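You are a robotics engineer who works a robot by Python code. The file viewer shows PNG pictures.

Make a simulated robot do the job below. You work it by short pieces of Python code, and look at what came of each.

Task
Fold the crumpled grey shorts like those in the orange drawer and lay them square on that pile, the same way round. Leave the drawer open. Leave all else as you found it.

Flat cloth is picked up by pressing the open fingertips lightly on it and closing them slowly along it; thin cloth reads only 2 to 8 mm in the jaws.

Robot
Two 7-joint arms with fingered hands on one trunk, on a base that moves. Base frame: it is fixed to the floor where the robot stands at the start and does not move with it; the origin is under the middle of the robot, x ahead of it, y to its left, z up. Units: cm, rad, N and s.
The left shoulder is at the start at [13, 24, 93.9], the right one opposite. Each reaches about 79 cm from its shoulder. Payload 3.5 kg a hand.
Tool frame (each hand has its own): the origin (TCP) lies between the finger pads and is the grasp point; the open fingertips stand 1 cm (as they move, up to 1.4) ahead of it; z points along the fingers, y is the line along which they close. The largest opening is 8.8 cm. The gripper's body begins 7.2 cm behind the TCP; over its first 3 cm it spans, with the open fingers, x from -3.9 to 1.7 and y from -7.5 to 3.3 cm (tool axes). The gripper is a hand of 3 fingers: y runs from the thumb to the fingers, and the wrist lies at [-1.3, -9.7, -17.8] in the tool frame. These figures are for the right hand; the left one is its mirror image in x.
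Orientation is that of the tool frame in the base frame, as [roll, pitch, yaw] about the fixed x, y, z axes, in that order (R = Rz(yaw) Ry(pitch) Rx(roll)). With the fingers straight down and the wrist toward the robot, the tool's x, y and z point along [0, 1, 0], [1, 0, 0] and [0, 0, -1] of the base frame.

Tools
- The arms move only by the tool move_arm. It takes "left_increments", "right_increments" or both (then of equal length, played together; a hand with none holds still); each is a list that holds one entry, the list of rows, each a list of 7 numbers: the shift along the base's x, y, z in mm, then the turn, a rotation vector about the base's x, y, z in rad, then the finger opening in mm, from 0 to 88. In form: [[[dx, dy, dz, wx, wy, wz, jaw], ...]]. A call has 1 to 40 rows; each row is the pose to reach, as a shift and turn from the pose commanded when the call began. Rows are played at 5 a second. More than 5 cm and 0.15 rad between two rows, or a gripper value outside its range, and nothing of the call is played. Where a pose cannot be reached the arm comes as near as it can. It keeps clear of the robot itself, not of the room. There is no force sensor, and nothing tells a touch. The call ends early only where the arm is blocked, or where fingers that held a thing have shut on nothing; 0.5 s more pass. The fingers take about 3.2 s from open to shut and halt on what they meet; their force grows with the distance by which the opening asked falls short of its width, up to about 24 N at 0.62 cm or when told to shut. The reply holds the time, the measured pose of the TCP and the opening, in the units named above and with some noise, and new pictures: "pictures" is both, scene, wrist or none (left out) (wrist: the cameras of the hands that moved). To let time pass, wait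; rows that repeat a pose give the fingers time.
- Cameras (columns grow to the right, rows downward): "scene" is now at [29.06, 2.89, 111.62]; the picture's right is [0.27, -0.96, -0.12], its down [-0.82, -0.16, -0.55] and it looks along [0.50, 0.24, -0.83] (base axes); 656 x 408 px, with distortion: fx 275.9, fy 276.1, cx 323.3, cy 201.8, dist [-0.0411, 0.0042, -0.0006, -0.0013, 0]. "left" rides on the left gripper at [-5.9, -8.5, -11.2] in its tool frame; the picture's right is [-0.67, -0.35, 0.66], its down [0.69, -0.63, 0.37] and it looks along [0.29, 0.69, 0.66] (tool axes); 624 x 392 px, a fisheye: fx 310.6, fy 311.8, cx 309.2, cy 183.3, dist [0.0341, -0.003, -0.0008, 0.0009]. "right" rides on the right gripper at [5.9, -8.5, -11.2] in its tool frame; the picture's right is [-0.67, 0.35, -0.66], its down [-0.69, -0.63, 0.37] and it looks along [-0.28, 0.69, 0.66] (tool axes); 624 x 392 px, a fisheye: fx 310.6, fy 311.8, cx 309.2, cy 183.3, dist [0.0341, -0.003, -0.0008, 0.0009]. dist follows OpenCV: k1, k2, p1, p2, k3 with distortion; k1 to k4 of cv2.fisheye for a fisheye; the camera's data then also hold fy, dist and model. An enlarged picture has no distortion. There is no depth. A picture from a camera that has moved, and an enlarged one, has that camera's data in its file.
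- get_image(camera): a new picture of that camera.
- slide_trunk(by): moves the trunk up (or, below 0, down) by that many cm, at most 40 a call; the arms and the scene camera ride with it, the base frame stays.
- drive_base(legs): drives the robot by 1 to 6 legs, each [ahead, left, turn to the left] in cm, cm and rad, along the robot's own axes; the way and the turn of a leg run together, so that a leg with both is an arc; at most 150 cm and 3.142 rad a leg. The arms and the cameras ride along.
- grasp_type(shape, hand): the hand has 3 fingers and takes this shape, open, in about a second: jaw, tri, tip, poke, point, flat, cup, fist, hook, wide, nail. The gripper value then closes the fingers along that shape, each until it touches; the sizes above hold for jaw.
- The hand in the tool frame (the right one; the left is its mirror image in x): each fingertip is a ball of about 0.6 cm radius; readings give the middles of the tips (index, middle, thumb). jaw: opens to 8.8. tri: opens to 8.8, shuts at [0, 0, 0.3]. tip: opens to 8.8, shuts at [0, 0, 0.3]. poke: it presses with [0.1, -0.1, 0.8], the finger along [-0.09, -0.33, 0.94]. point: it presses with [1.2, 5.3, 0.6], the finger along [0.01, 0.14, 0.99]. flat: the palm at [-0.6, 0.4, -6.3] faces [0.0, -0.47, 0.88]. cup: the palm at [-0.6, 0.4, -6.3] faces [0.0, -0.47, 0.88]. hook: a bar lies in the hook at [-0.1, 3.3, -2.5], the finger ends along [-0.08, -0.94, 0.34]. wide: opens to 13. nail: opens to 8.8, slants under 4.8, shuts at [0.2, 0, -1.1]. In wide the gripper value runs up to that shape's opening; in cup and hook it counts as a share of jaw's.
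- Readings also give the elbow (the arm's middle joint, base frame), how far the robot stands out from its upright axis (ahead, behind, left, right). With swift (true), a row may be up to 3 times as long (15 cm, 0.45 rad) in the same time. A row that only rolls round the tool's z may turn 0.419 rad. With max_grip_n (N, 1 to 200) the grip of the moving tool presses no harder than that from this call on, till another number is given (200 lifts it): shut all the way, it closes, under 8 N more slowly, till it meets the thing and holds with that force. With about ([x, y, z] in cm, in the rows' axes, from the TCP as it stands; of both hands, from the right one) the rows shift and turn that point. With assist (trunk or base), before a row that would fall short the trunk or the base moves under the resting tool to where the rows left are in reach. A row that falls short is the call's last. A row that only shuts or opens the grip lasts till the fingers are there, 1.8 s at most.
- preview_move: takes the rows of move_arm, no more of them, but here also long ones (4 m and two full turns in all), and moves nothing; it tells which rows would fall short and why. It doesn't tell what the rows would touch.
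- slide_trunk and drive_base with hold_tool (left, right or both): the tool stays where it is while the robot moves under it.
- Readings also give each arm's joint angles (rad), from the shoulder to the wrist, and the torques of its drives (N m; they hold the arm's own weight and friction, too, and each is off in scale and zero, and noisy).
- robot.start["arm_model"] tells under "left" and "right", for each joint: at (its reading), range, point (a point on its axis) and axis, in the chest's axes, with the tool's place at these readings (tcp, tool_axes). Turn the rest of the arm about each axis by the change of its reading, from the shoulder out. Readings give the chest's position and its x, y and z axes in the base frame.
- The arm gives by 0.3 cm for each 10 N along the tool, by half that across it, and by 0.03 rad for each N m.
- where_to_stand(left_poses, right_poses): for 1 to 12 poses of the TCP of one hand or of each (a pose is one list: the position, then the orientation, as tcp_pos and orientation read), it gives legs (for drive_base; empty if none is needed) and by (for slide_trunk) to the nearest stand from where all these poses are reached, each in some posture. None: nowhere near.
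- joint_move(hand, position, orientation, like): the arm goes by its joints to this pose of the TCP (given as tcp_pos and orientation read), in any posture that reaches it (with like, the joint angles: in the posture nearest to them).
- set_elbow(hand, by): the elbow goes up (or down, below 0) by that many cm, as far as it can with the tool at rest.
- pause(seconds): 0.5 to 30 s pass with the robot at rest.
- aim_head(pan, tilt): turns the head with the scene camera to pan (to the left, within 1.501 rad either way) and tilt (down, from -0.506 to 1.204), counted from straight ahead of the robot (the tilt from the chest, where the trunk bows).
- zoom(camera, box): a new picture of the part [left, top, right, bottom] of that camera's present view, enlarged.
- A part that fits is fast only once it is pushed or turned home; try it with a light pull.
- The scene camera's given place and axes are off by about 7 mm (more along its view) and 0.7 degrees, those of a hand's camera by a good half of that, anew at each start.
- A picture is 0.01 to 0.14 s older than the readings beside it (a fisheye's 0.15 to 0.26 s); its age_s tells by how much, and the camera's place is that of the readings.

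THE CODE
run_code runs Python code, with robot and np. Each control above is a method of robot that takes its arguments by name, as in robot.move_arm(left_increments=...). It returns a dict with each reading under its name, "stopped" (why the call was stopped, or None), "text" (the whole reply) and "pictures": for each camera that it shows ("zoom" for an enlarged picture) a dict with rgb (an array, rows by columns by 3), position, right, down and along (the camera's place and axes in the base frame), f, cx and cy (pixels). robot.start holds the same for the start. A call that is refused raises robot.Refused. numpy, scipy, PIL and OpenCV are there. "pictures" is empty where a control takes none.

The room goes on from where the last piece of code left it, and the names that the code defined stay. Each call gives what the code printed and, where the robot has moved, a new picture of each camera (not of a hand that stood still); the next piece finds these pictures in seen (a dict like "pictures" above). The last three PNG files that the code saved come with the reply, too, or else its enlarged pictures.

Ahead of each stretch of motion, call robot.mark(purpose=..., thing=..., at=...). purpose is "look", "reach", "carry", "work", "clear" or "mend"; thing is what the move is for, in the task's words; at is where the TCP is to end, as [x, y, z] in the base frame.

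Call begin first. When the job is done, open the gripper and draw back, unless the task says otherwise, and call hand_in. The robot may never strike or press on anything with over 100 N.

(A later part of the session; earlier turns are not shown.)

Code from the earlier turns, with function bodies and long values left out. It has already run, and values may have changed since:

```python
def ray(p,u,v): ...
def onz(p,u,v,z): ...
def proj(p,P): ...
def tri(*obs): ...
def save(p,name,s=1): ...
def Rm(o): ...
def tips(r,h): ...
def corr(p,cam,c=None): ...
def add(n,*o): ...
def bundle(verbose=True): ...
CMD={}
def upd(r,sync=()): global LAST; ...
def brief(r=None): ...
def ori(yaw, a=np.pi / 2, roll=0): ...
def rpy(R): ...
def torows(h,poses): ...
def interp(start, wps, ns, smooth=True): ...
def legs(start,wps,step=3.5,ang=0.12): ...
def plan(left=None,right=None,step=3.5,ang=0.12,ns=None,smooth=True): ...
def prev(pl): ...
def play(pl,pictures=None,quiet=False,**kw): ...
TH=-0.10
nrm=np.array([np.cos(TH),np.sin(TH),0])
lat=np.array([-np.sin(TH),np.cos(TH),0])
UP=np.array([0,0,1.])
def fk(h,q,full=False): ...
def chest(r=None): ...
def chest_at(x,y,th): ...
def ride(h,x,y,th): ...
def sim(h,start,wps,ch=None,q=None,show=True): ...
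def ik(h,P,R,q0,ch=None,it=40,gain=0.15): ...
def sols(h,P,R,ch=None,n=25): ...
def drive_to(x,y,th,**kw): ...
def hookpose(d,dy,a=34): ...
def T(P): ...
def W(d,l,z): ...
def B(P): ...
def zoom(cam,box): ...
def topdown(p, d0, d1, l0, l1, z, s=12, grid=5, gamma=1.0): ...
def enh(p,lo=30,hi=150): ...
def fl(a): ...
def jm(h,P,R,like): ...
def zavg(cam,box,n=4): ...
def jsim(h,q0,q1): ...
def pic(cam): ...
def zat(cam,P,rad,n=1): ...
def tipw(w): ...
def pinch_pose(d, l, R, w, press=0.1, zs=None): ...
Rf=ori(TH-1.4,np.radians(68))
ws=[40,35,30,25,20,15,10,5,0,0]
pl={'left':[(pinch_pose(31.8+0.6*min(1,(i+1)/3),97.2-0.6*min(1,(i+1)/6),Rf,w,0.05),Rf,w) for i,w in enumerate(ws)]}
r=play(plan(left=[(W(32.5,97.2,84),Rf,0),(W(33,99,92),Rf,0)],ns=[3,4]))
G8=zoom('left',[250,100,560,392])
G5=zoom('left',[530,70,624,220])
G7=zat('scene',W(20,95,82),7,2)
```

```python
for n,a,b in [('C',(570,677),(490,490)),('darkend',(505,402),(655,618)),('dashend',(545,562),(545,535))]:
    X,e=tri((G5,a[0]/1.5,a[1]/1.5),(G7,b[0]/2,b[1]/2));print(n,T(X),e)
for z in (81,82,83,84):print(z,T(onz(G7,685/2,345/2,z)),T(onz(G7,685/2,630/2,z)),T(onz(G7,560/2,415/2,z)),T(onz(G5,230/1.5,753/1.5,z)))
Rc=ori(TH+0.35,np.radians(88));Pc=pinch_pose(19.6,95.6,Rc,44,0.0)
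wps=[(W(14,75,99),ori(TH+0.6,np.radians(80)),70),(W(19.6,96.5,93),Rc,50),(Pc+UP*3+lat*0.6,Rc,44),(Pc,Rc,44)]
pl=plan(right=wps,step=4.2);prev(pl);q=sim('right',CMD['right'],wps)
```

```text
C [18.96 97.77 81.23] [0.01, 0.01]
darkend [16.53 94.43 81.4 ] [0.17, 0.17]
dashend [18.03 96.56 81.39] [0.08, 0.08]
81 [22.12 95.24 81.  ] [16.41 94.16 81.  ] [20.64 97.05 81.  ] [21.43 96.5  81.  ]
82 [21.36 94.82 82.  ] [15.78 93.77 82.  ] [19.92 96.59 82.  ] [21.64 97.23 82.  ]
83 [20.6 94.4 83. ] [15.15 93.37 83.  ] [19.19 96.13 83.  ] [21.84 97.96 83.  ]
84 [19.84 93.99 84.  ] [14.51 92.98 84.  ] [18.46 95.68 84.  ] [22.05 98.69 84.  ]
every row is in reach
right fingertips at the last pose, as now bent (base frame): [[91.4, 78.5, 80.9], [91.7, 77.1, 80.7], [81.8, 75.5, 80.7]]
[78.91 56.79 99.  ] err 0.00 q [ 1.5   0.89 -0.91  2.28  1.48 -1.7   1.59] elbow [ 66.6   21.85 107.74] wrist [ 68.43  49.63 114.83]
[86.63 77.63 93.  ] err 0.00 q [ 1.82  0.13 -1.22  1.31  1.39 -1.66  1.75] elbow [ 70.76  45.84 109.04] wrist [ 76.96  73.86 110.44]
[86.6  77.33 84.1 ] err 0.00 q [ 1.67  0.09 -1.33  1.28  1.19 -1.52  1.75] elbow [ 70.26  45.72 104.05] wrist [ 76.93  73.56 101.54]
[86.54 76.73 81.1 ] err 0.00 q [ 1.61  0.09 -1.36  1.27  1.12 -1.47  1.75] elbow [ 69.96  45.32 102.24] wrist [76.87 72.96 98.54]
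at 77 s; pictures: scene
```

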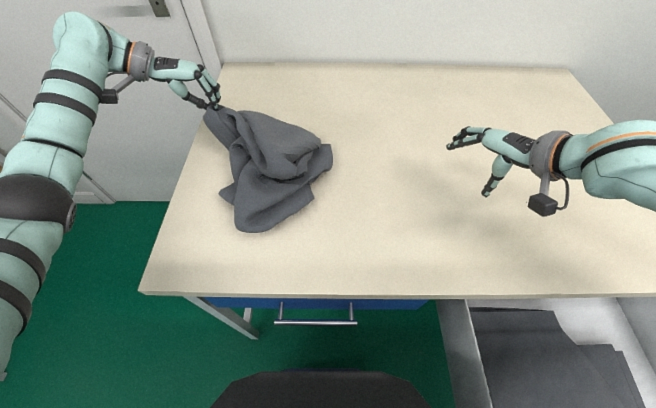

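```python
def Tvec(v): return np.array([v@nrm,v@lat,v[2]])
def thumb_pose(d,l,R,w,press=0.0):
    y=Tvec(R[:,1]);z=Tvec(R[:,2]);h=tipw(w)
    return pinch_pose(d+h*y[0]-0.3*z[0],l+h*y[1]-0.3*z[1],R,w,press)
Rc=ori(TH+0.28,np.radians(90));Pc=thumb_pose(18.2,95.4,Rc,30,-0.05);print(T(Pc))
robot.mark(purpose="reach",thing="other waistband corner of the grey shorts",at=fl(Pc))
wps=[(W(14,75,99),ori(TH+0.5,np.radians(82)),55),(W(20,96,93),Rc,34),(Pc+UP*3+lat*0.6,Rc,30),(Pc,Rc,30)]
r=play(plan(right=wps,ns=[8,7,4,3]));print(r['right_fingertips'],[T(x) for x in tips(r,'right')])
G5=zoom('left',[500,40,624,240]);save(enh(G5,10,200),'b.png',1.3)
G8=zoom('right',[200,130,400,330]);save(enh(G8,10,200),'a.png',1.3)
```

```text
[20.22 95.98 81.05]
t 82.5 stopped None
left [100.32, 78.89, 91.67] [2.763, 0.002, 0.073] w 0.04 q [1.208, 0.668, -0.138, 0.864, 2.262, -1.932, -0.604] elb [72.1, 95.4, 98.8]
right [87.2, 77.2, 81.17] [-3.138, 0.002, 1.749] w 2.9 q [1.585, 0.033, -1.269, 1.199, 1.134, -1.573, 1.758] elb [69.4, 46.7, 101.2]
base [33.85, 62.52, -0.085] trunk [-16.7, 28.7] chest [37.6, 62.58, 108.53] out [69.0, 26.0, 44.0, 31.0]
[[0.49, 2.13, 0.4], [-0.95, 2.12, 0.36], [0.12, -2.0, 0.2]] [array([22.12, 97.19, 80.76]), array([22.51, 95.8 , 80.8 ]), array([18.25, 95.7 , 80.98])]
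at 83 s; pictures: scene, right, b.png, a.png
```

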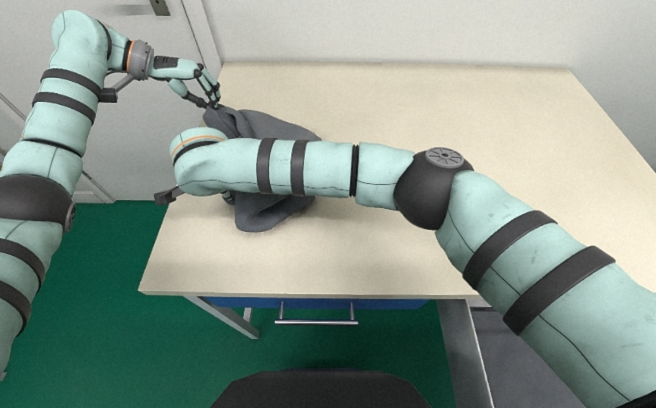

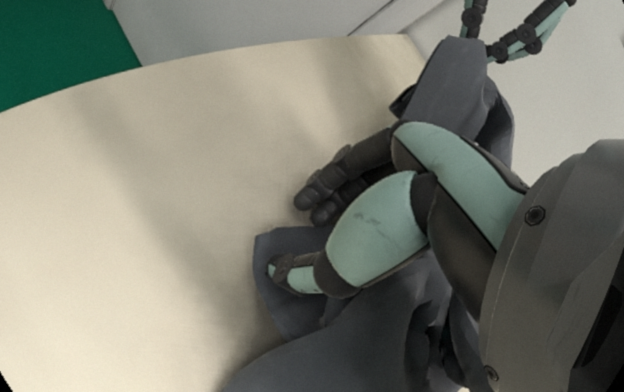

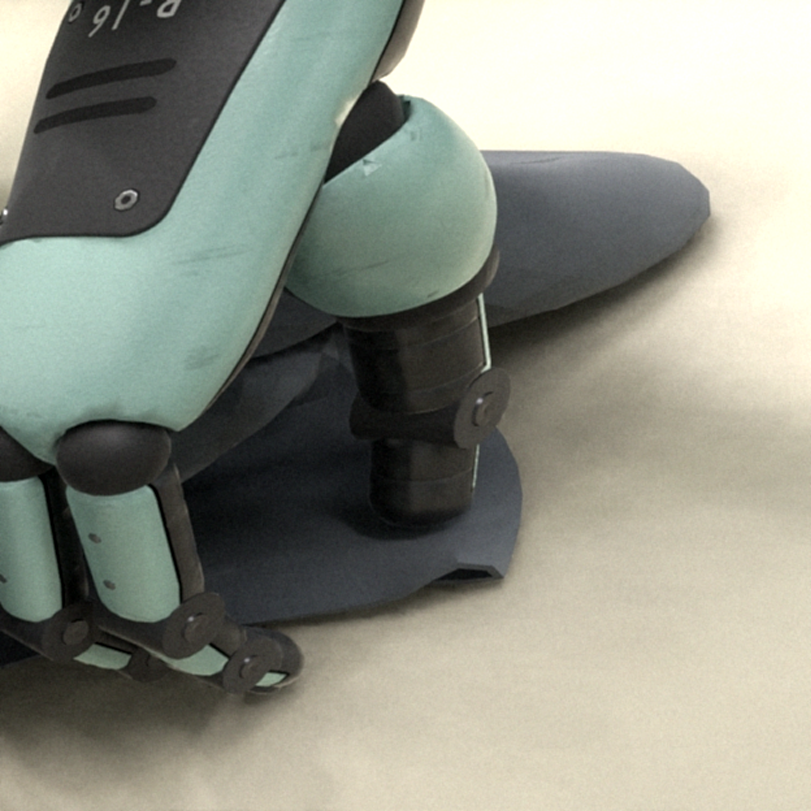

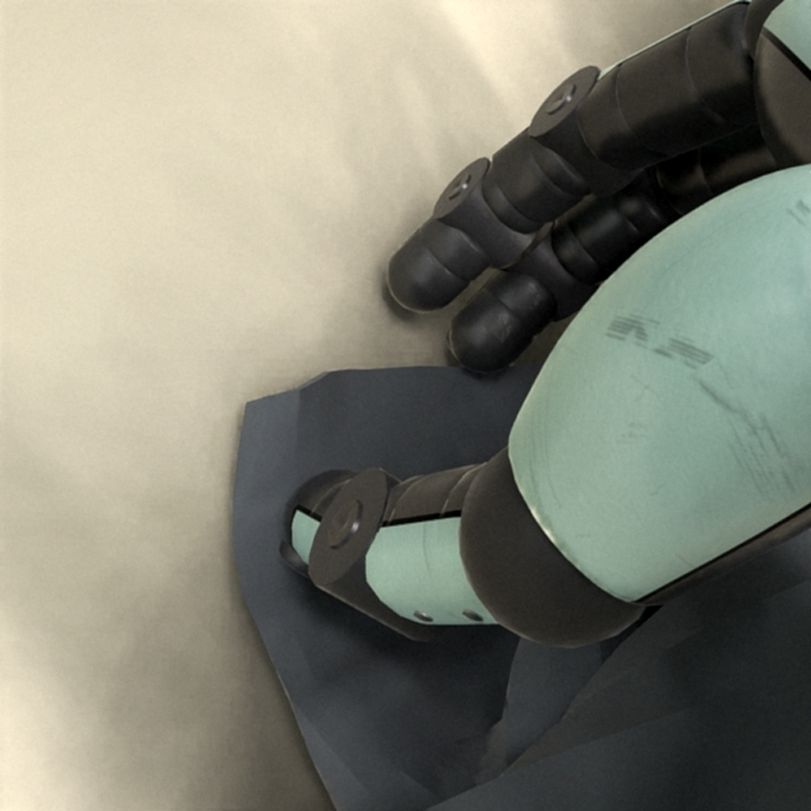

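```python
robot.mark(purpose="work",thing="other waistband corner of the grey shorts",at=fl(thumb_pose(18.4,95.45,Rc,0)))
ws=[26,22,18,14,10,5,0,0]
pl={'right':[(thumb_pose(18.2+0.3*i/7,95.4+0.1*i/7,Rc,w,-0.02),Rc,w) for i,w in enumerate(ws)]}
r=play(pl);print(r['right_fingertips'])
G5=zoom('left',[500,40,624,240]);save(enh(G5,10,200),'b.png',1.3)
G8=zoom('right',[200,130,400,330]);save(enh(G8,10,200),'a.png',1.3)
```

```text
t 85.5 stopped None
left [100.32, 78.87, 91.72] [2.763, 0.002, 0.073] w 0.04 q [1.206, 0.67, -0.138, 0.869, 2.264, -1.932, -0.6] elb [72.1, 95.5, 98.8]
right [86.09, 77.0, 81.04] [-3.142, 0.004, 1.751] w 0.0 q [1.571, 0.049, -1.276, 1.265, 1.133, -1.616, 1.81] elb [69.5, 46.1, 100.9]
base [33.85, 62.52, -0.085] trunk [-16.7, 28.7] chest [37.66, 62.57, 108.53] out [69.0, 26.0, 44.0, 31.0]
[[0.48, 0.12, 0.34], [-1.04, 0.15, 0.29], [-0.16, 0.71, -0.14]]
at 86 s; pictures: scene, right, b.png, a.png
```

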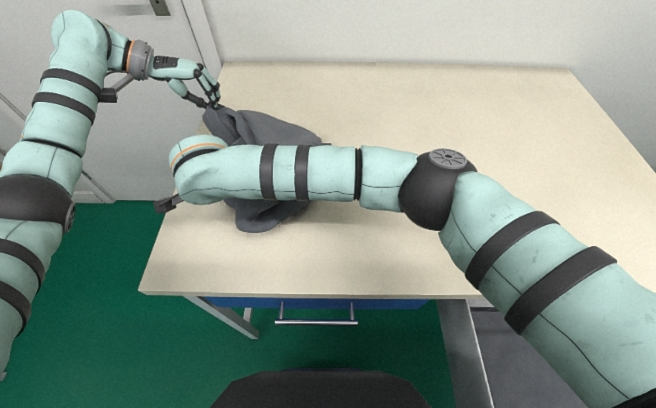

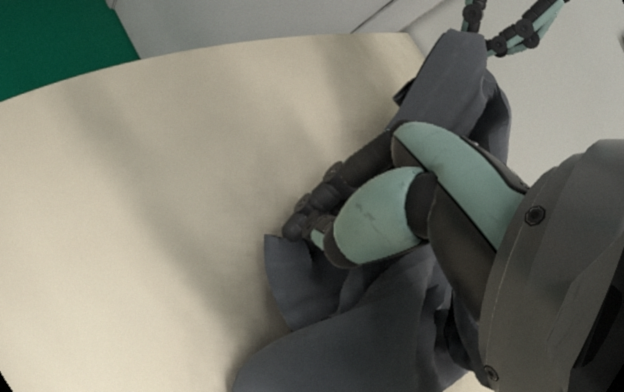

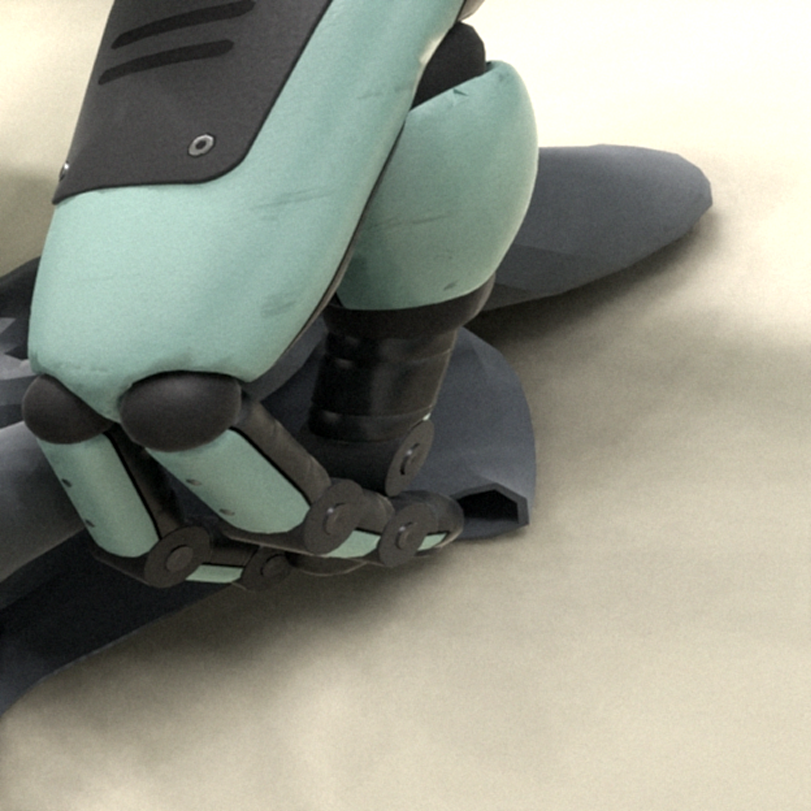

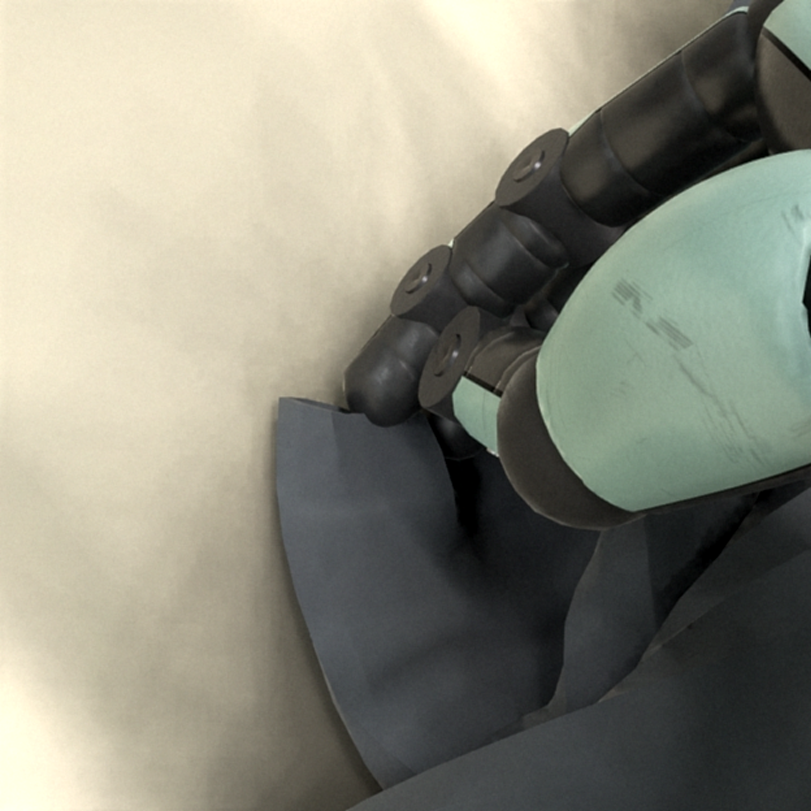

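```python
p,R,_=CMD['right']
robot.mark(purpose="work",thing="other waistband corner of the grey shorts",at=fl(p+UP*2.5))
r=play(plan(right=[(p+UP*2.5,R,0)],ns=[3]));print(r['right_fingertips'])
G5=zoom('left',[500,40,624,240]);save(enh(G5,10,200),'b.png',1.3)
G8=zoom('right',[200,150,400,350]);save(enh(G8,10,200),'a.png',1.3)
```

```text
!! t: 86.1
left_tcp_pos: [100.42, 78.86, 91.66]
left_orientation: [2.763, 0.003, 0.072]
left_gripper_width: 0.04
left_shape: jaw
left_fingertips: [[-0.69, 0.37, 0.43], [0.64, 0.31, 0.15], [-0.32, -0.9, 0.22]]
left_joint angles: [1.208, 0.67, -0.138, 0.871, 2.264, -1.932, -0.599]
left_joint torques: [15.86, 6.88, 3.25, 3.87, 0.51, 0.36, 0.14]
left_elbow: [72.1, 95.5, 98.8]
right_tcp_pos: [86.09, 76.9, 81.62]
right_orientation: [-3.14, 0.004, 1.751]
right_gripper_width: 0.0
right_shape: jaw
right_fingertips: [[0.58, -0.23, 0.16], [-0.94, -0.17, 0.31], [-0.21, 0.92, -0.05]]
right_joint angles: [1.578, 0.056, -1.265, 1.281, 1.148, -1.635, 1.815]
right_joint torques: [10.55, 2.14, 5.41, 2.43, -0.31, -0.31, 0.1]
right_elbow: [69.6, 46.0, 101.1]
right joints allow a turn about the tool's z of: [0.524, -1.745]
trunk travel left (down, up): [-16.6, 28.8]
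robot x, y, heading: [33.85, 62.52, -0.085]
stands out: [70.0, 26.0, 44.0, 31.0]
chest position: [37.77, 62.58, 108.5]
chest axes: [[0.9713, -0.0847, -0.2224], [0.0865, 0.9963, -0.0016], [0.2217, -0.0176, 0.9749]]
head pan, tilt: [0.0, 0.75]
stopped in row 2 (right hand): the held thing left the tool; the commanded pose is now the measured one
t 86.1 stopped stopped in row 2 (right hand): the held thing left the tool; the commanded pose is now the measured one
left [100.42, 78.86, 91.66] [2.763, 0.003, 0.072] w 0.04 q [1.208, 0.67, -0.138, 0.871, 2.264, -1.932, -0.599] elb [72.1, 95.5, 98.8]
right [86.09, 76.9, 81.62] [-3.14, 0.004, 1.751] w 0.0 q [1.578, 0.056, -1.265, 1.281, 1.148, -1.635, 1.815] elb [69.6, 46.0, 101.1]
base [33.85, 62.52, -0.085] trunk [-16.6, 28.8] chest [37.77, 62.58, 108.5] out [70.0, 26.0, 44.0, 31.0]
[[0.58, -0.23, 0.16], [-0.94, -0.17, 0.31], [-0.21, 0.92, -0.05]]
at 87 s; pictures: scene, right, b.png, a.png
```

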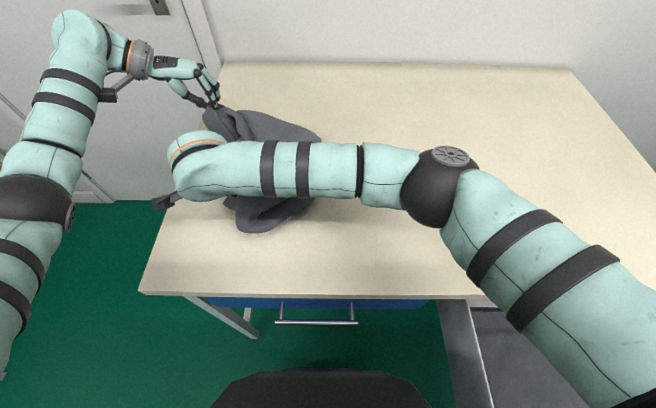

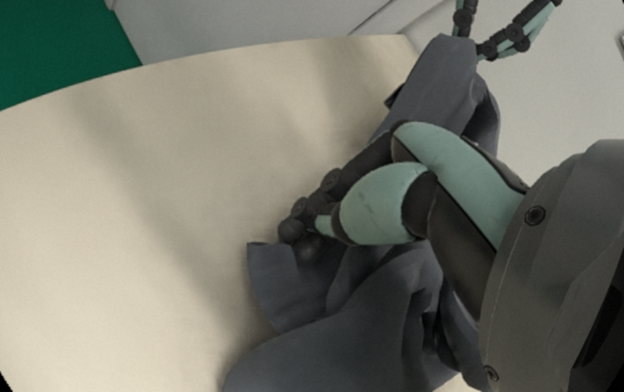

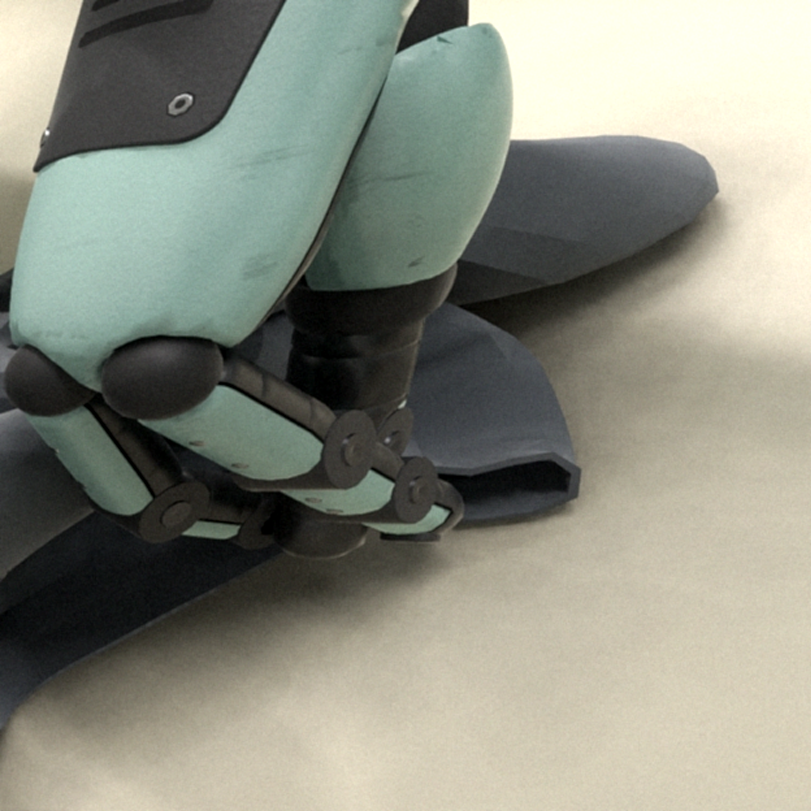

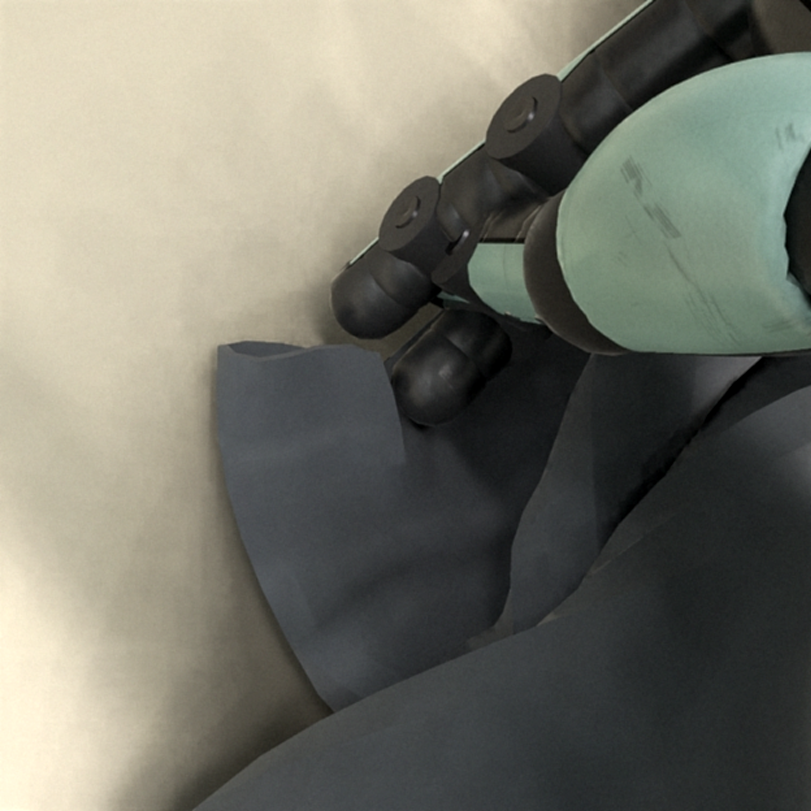

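```python
p,R,_=CMD['right'];CMD['right'][2]=0
robot.mark(purpose="mend",thing="other waistband corner of the grey shorts",at=fl(p+UP*4.5))
r=play(plan(right=[(p+UP*2.5+lat*0.3,R,12),(p+UP*4.5+lat*1,R,50)],ns=[2,5]));print(r['right_fingertips'])
G5=zoom('left',[510,60,624,240]);save(enh(G5,10,200),'b.png',1.3)
G8=zoom('right',[130,180,350,392]);save(enh(G8,10,200),'a.png',1.3)
```

```text
t 89.9 stopped None
left [100.39, 78.86, 91.67] [2.763, 0.003, 0.072] w 0.04 q [1.206, 0.67, -0.138, 0.871, 2.264, -1.93, -0.6] elb [72.1, 95.5, 98.8]
right [86.22, 77.8, 86.25] [-3.14, 0.004, 1.751] w 5.06 q [1.653, 0.049, -1.194, 1.279, 1.241, -1.723, 1.817] elb [70.0, 46.8, 103.5]
base [33.85, 62.52, -0.085] trunk [-16.6, 28.8] chest [37.74, 62.58, 108.51] out [70.0, 26.0, 44.0, 31.0]
[[0.6, 3.12, 0.47], [-1.02, 3.02, 0.32], [-0.14, -3.18, 0.23]]
at 90 s; pictures: scene, right, b.png, a.png
```

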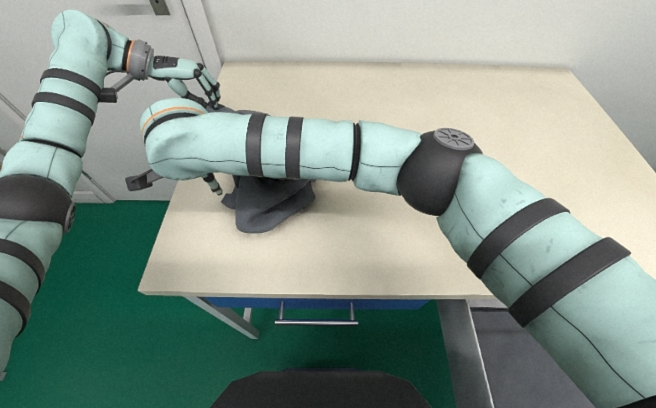

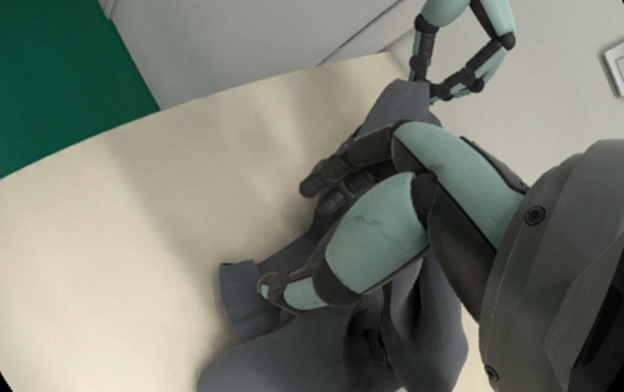

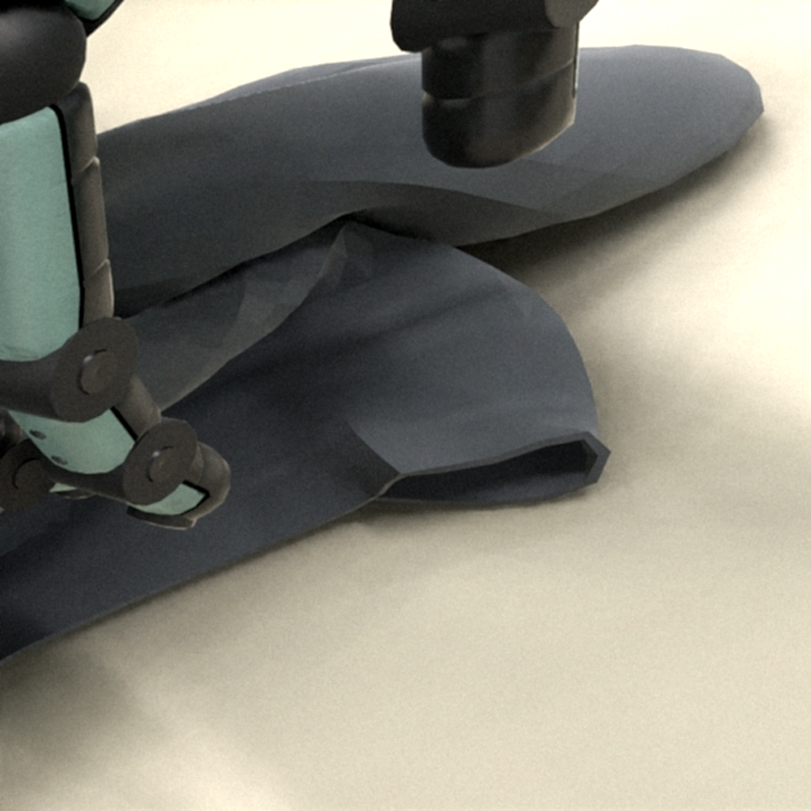

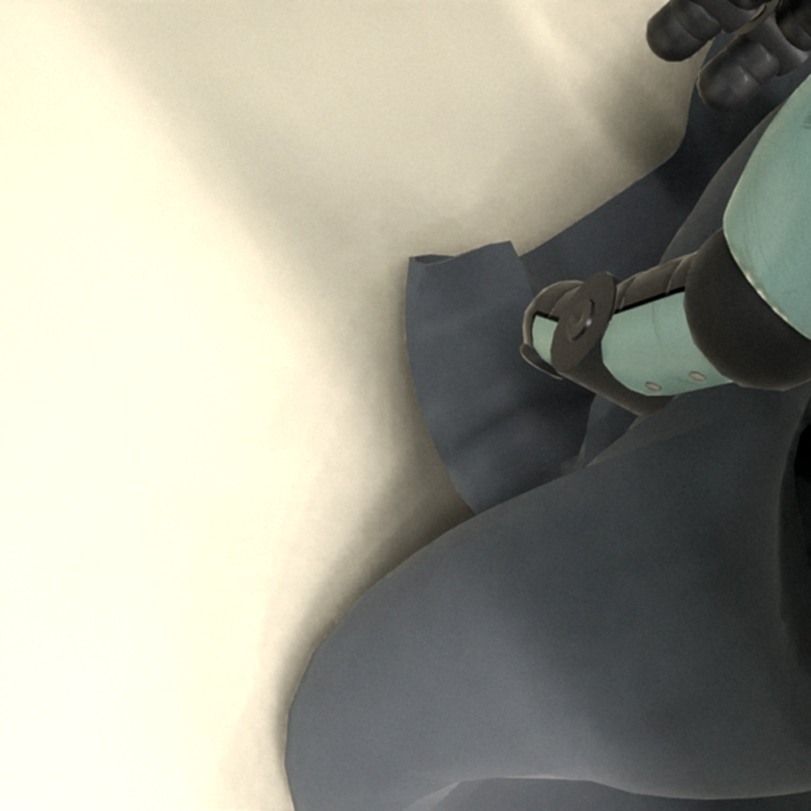

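```python
for n,a,b in [('C',(608,455),(410,258)),('kink',(400,475),(511,241))]:
    X,e=tri((G5,a[0]/1.3,a[1]/1.3),(G8,b[0]/1.3,b[1]/1.3));print(n,T(X),e)
robot.mark(purpose="work",thing="grey shorts",at=fl(W(31,101,104)))
CMD['left'][2]=0
r=play(plan(left=[(W(31,101,104),Rf,0)],ns=[6]));print(r['left_fingertips'])
G5=zoom('left',[330,60,624,392]);save(enh(G5,10,200),'b.png',1.5)
G8=zoom('right',[130,40,520,392]);save(enh(G8,10,200),'a.png',1.5)
```

```text
C [17.18 97.13 80.8 ] [0.1, 0.1]
kink [18.91 96.14 81.37] [0.08, 0.08]
t 92.2 stopped None
left [98.56, 80.86, 103.76] [2.763, 0.003, 0.072] w 0.04 q [1.344, 0.822, -0.171, 0.974, 2.468, -2.07, -0.309] elb [72.5, 98.0, 104.3]
right [86.23, 77.81, 86.24] [-3.14, 0.004, 1.751] w 5.06 q [1.653, 0.051, -1.194, 1.279, 1.241, -1.723, 1.817] elb [70.0, 46.8, 103.5]
base [33.85, 62.52, -0.085] trunk [-16.6, 28.8] chest [37.74, 62.59, 108.51] out [67.0, 26.0, 46.0, 31.0]
[[-0.69, 0.37, 0.43], [0.64, 0.31, 0.15], [-0.32, -0.9, 0.22]]
at 92 s; pictures: scene, left, b.png, a.png
```

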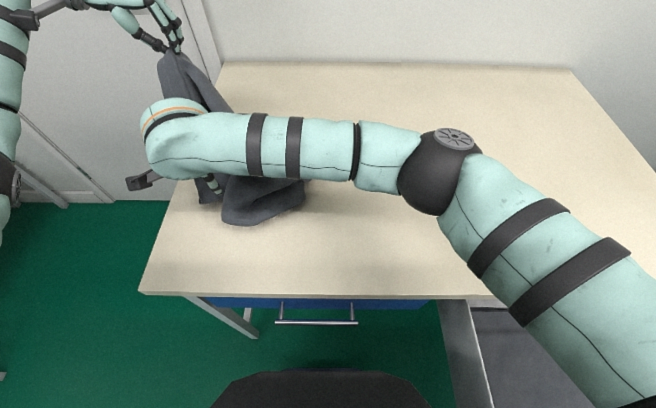

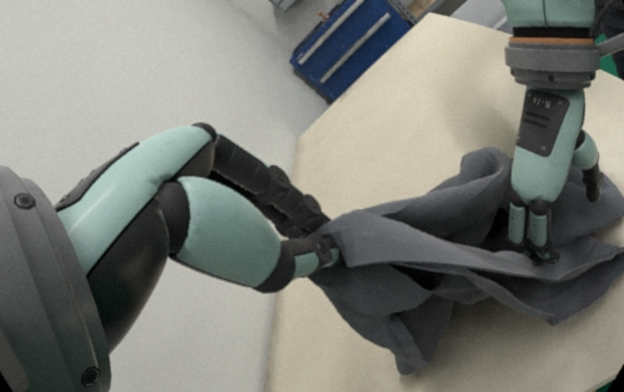

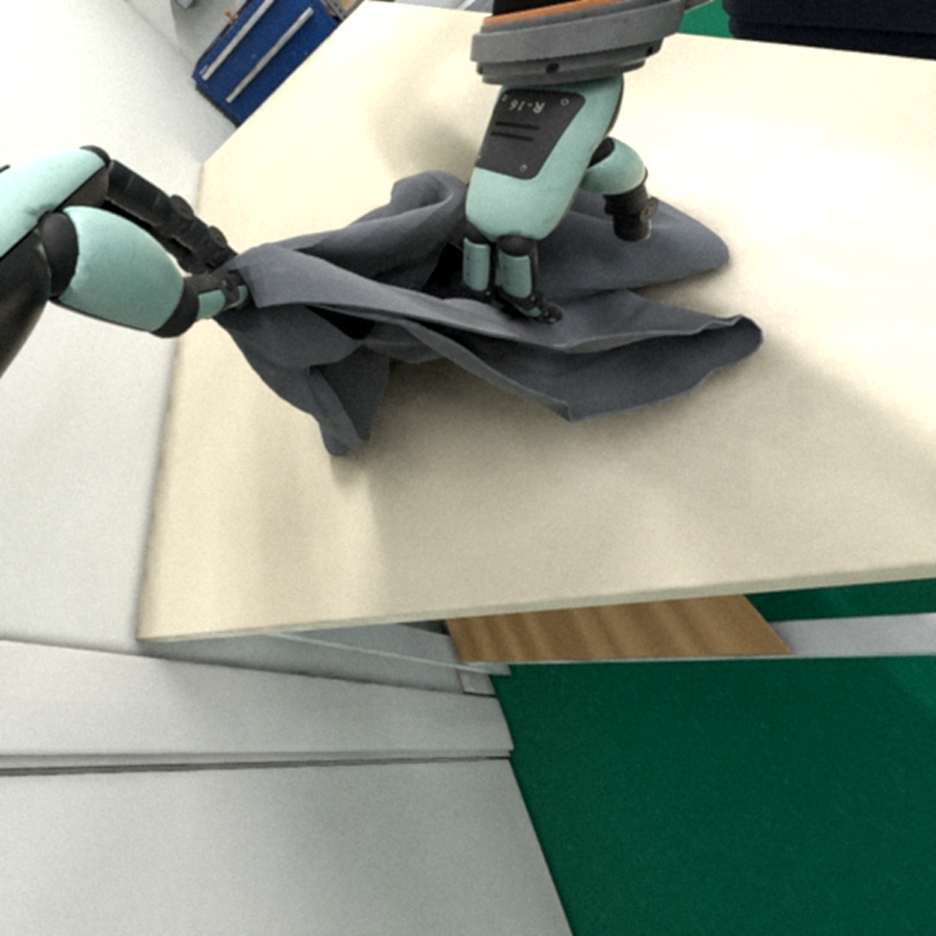

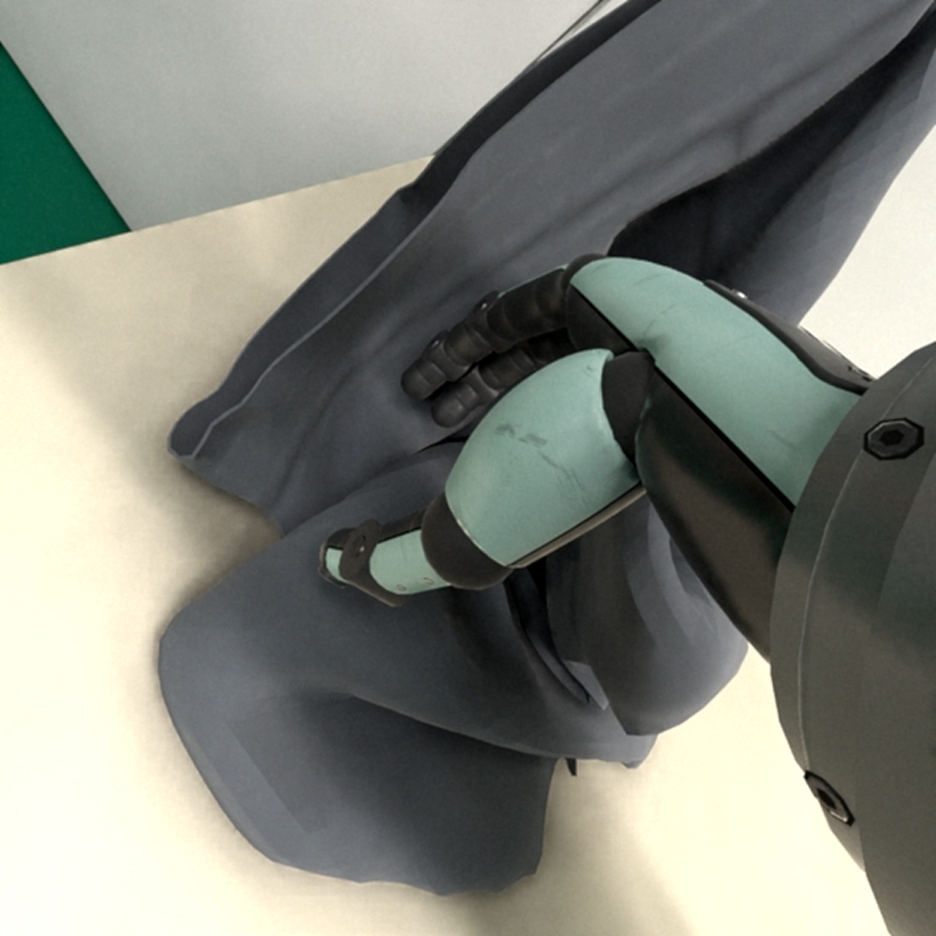

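```python
X,e=tri((G5,760/1.5,335/1.5),(G8,172/1.5,450/1.5));print(T(X),e)
Xc=X+nrm*3-lat*1
K1=zat('left',Xc,7,2);K2=zat('right',Xc,6,2);K3=zat('scene',Xc,8,2)
save(enh(K1,10,170),'a.png',1.3);save(enh(K2,10,170),'b.png',1.3);save(enh(K3,10,170),'c.png',1.6)
```

```text
[ 15.9  100.4   81.65] [0.02, 0.02]
at 92 s; pictures: a.png, b.png, c.png
```

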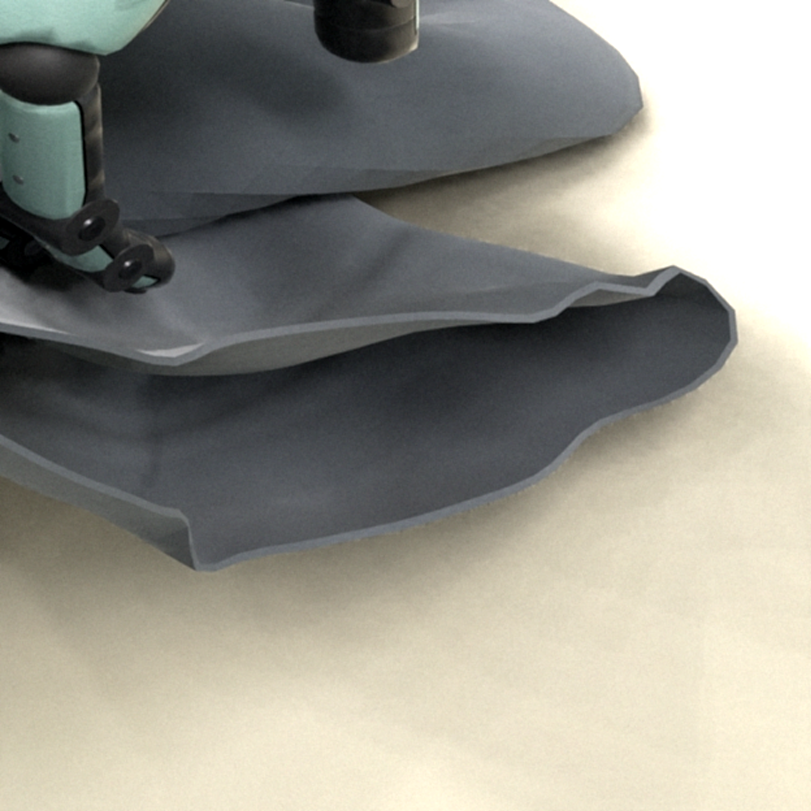

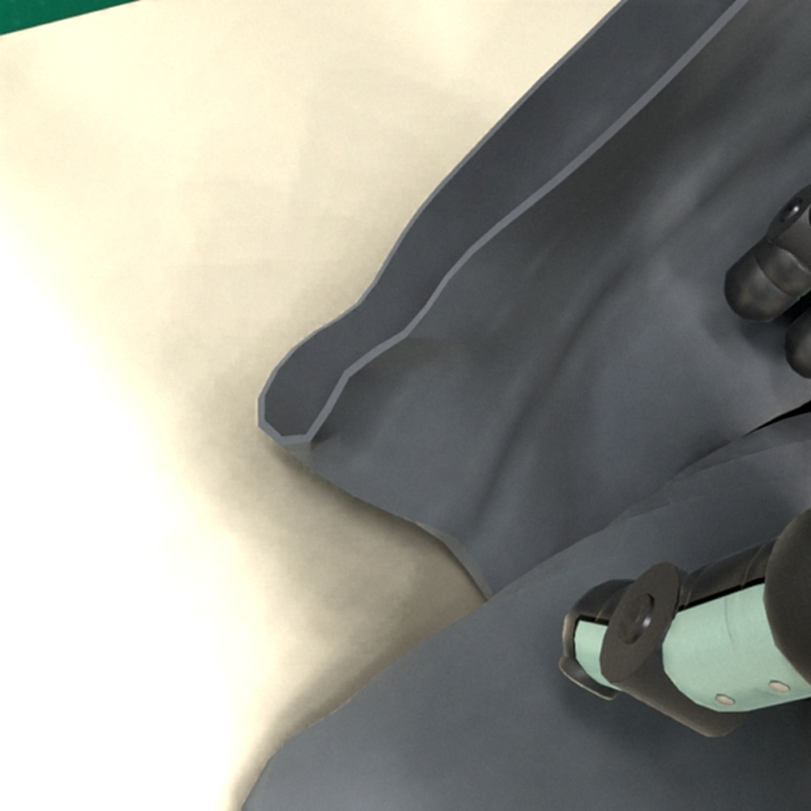

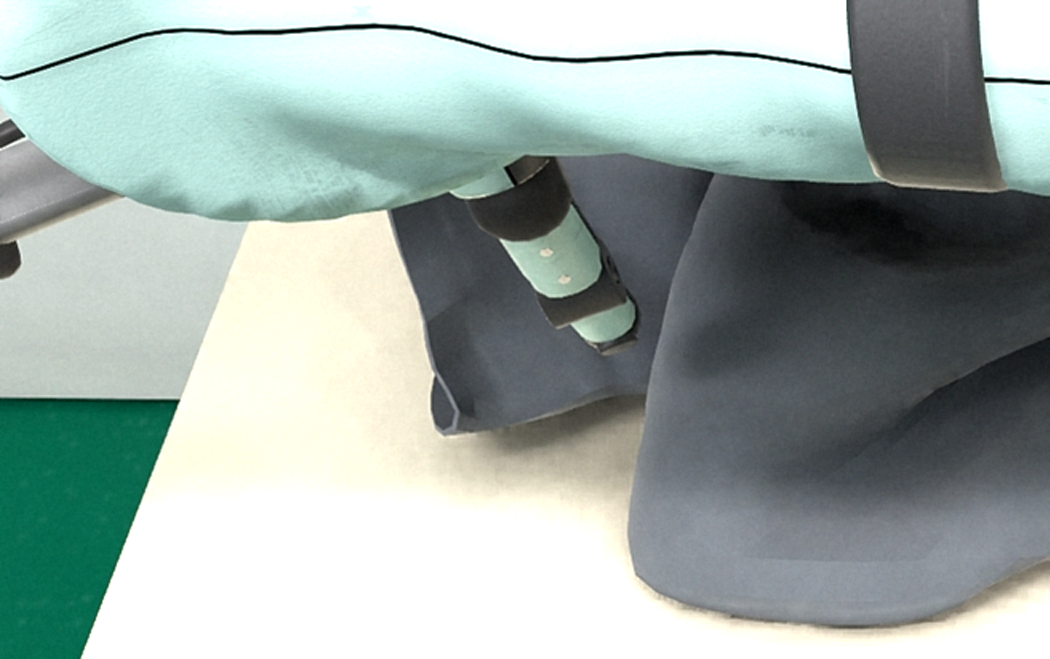

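```python
K4=zavg('left',[310,190,470,385],3);K5=zavg('left',[450,215,624,345],3);K6=zavg('right',[280,0,560,200],3)
save(enh(K4,20,140),'a.png',1.6);save(enh(K5,20,140),'b.png',1.6);save(enh(K6,20,140),'c.png',1.6)
```

```text
at 92 s; pictures: a.png, b.png, c.png
```

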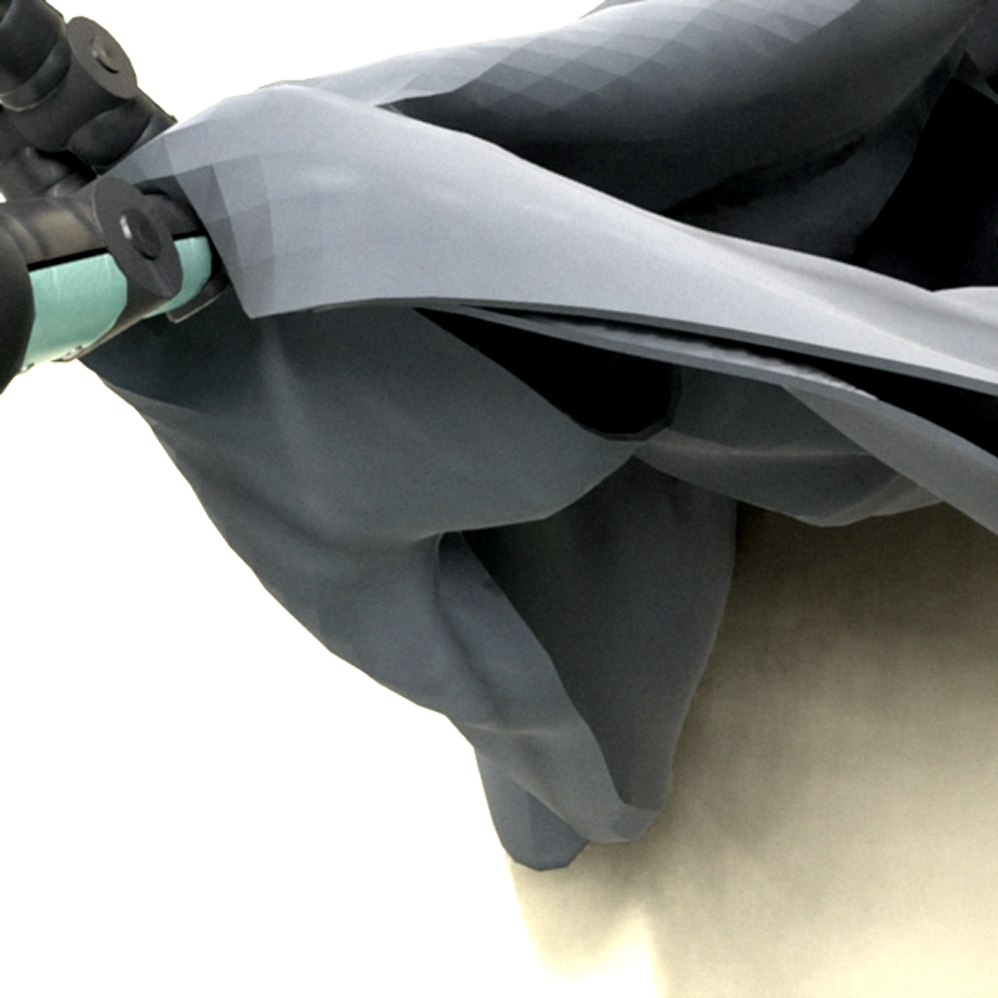

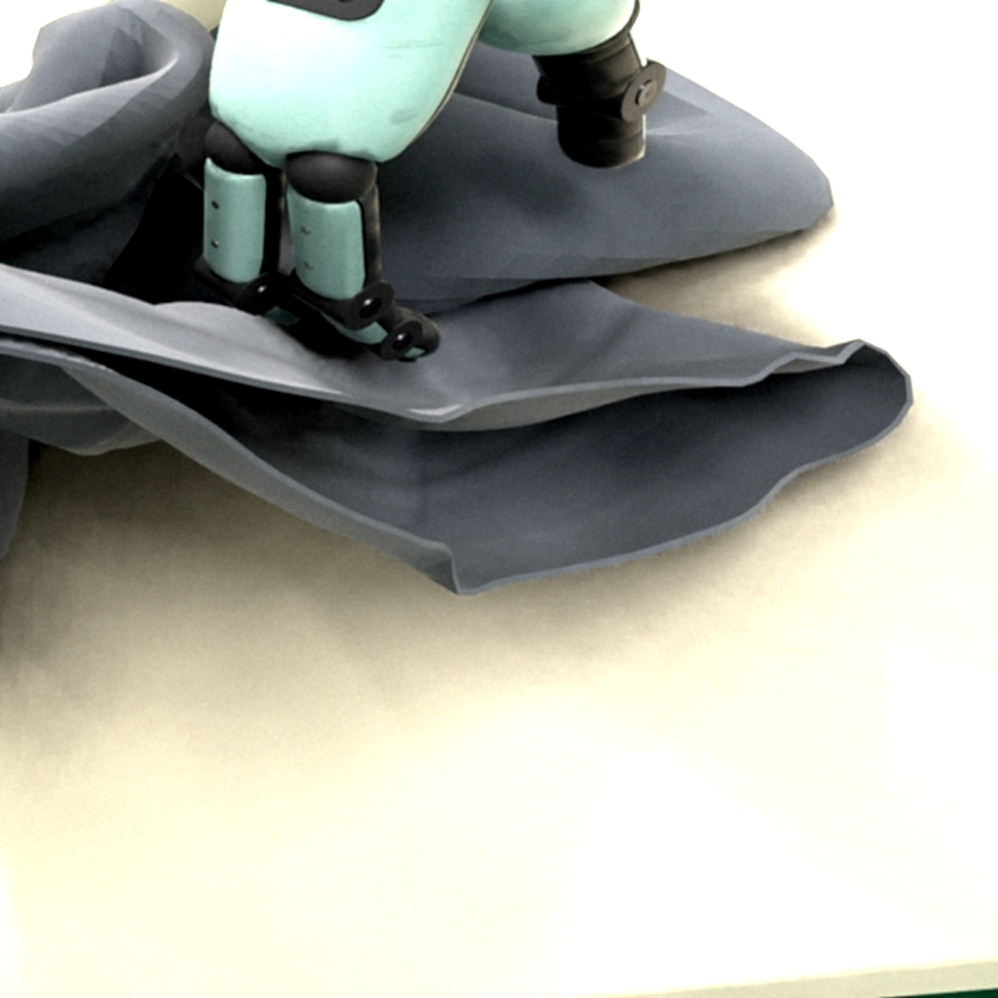

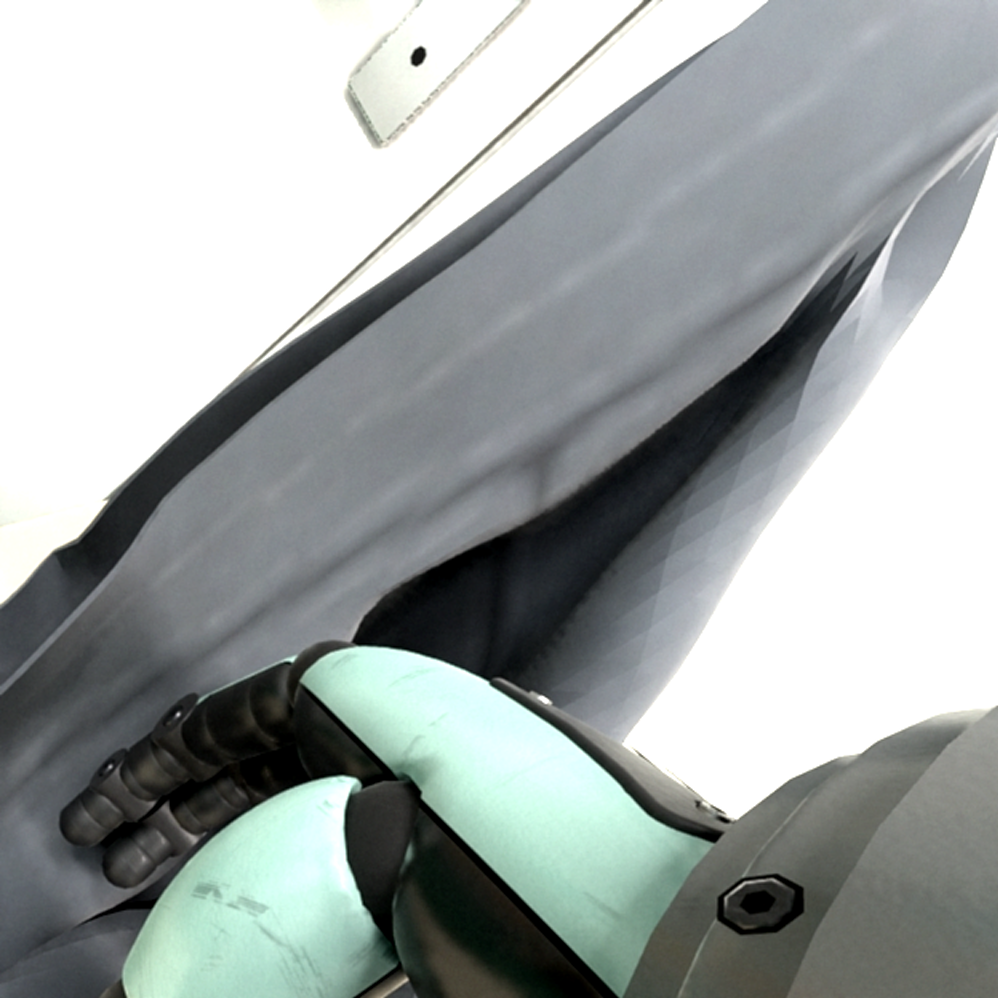

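```python
def dense(p,pts,s,n=25):
    out=[]
    for a,b in zip(pts[:-1],pts[1:]):
        for t in np.linspace(0,1,n): out.append((p,(a[0]+(b[0]-a[0])*t)/s,(a[1]+(b[1]-a[1])*t)/s))
    return out
def match(o,cands):
    o1,d1=ray(*o);best=None
    for c in cands:
        o2,d2=ray(*c);n=np.cross(d1,d2);e=abs((o2-o1)@n)/np.linalg.norm(n)
        if best is None or e<best[0]:best=(e,c)
    return tri(o,best[1])[0],best[0]
Lc=dense(K5,[(860,345),(840,358),(795,357),(750,382),(600,385),(470,403),(440,418),(330,393),(150,357),(0,328)],1.6)+dense(K4,[(998,385),(700,330),(400,297),(250,317)],1.6)
Rc_=[(K2,u/1.3,v/1.3) for u,v in[(305,440),(345,378),(405,335),(455,268),(600,150),(740,0)]]+[(K6,u/1.6,v/1.6) for u,v in[(160,505),(280,395),(400,300),(520,205),(730,35)]]
E=[];s=0
for o in Rc_:
    X,e=match(o,Lc)
    if E:s+=np.linalg.norm(X-E[-1])
    E.append(X);print(T(X),round(e,2),'s',round(s,1))
o1,d1=ray(K6,540/1.6,470/1.6)
for t in np.arange(14,24,1.0):
    X=o1+d1*t;dd=[np.linalg.norm(X-e) for e in E];print(t,T(X),np.array(dd[-5:]))
X,e=match((K2,360/1.3,305/1.3),dense(K1,[(735,345),(655,405),(588,432),(548,472),(400,525),(200,570)],1.3));print(T(X))
print(T(tri((K1,200/1.3,570/1.3),(G8,410/1.5,185/1.5))[0]))
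```

```text
[15.87 99.85 82.5 ] 0.2 s 0
[ 16.21 100.3   83.73] 0.08 s 1.4
[ 17.01 100.39  84.22] 0.01 s 2.3
[ 17.58 100.76  85.27] 0.0 s 3.5
[ 19.54 101.06  86.87] 0.0 s 6.1
[ 20.96 101.66  89.22] 0.01 s 8.9
[ 22.04 102.4   91.41] 0.02 s 11.5
[ 23.56 102.77  93.66] 0.02 s 14.2
[ 24.52 102.87  95.72] 0.01 s 16.5
[ 25.43 102.95  97.59] 0.0 s 18.6
[ 26.93 103.13 100.53] 0.01 s 21.9
14.0 [22.66 99.33 96.41] [5.9  4.5  4.06 4.7  7.05]
15.0 [23.65 99.29 96.31] [6.02 4.38 3.72 4.26 6.58]
16.0 [24.65 99.26 96.22] [6.3  4.48 3.65 4.01 6.23]
17.0 [25.64 99.22 96.12] [6.72 4.8  3.84 4.01 6.04]
18.0 [26.64 99.18 96.02] [7.26 5.28 4.26 4.25 6.  ]
19.0 [27.63 99.14 95.92] [7.88 5.9  4.86 4.7  6.13]
20.0 [28.63 99.11 95.82] [8.58 6.62 5.57 5.3  6.42]
21.0 [29.62 99.07 95.73] [9.33 7.39 6.36 6.01 6.84]
22.0 [30.62 99.03 95.63] [10.13  8.22  7.2   6.79  7.37]
23.0 [31.61 99.   95.53] [10.96  9.08  8.08  7.62  8.  ]
[ 18.11 101.26  81.83]
[ 24.61 103.59  87.81]
at 92 s; pictures: none, as the robot has not moved
```

```python
Rc=ori(TH+0.12,np.radians(90))
robot.mark(purpose="reach",thing="other waistband corner of the grey shorts",at=fl(W(19.7,98.2,81.1)))
r=play(plan(left=[(W(33,102.5,97),Rf,0)],right=[(W(18.5,98.3,87),Rc,54)],ns=[5]));print(r['right_fingertips'])
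Xc=W(19,99,81.5)
K1=zat('left',Xc,7,1);K2=zat('right',Xc,6,1)
save(enh(K1,10,170),'a.png',1.3);save(enh(K2,10,170),'b.png',1.3)
```

```text
t 93.8 stopped None
left [100.74, 82.19, 96.7] [2.761, 0.003, 0.072] w 0.04 q [1.306, 0.752, -0.148, 0.787, 2.379, -2.056, -0.531] elb [72.7, 96.6, 102.4]
right [85.74, 79.42, 87.06] [3.14, 0.002, 1.59] w 5.43 q [1.731, -0.035, -1.223, 1.175, 1.314, -1.817, 2.016] elb [69.3, 49.8, 105.1]
base [33.85, 62.52, -0.085] trunk [-16.6, 28.8] chest [37.75, 62.63, 108.51] out [70.0, 26.0, 46.0, 31.0]
[[0.49, 3.33, 0.41], [-0.91, 3.3, 0.32], [0.02, -3.27, 0.29]]
at 94 s; pictures: scene, right, left, a.png, b.png
```

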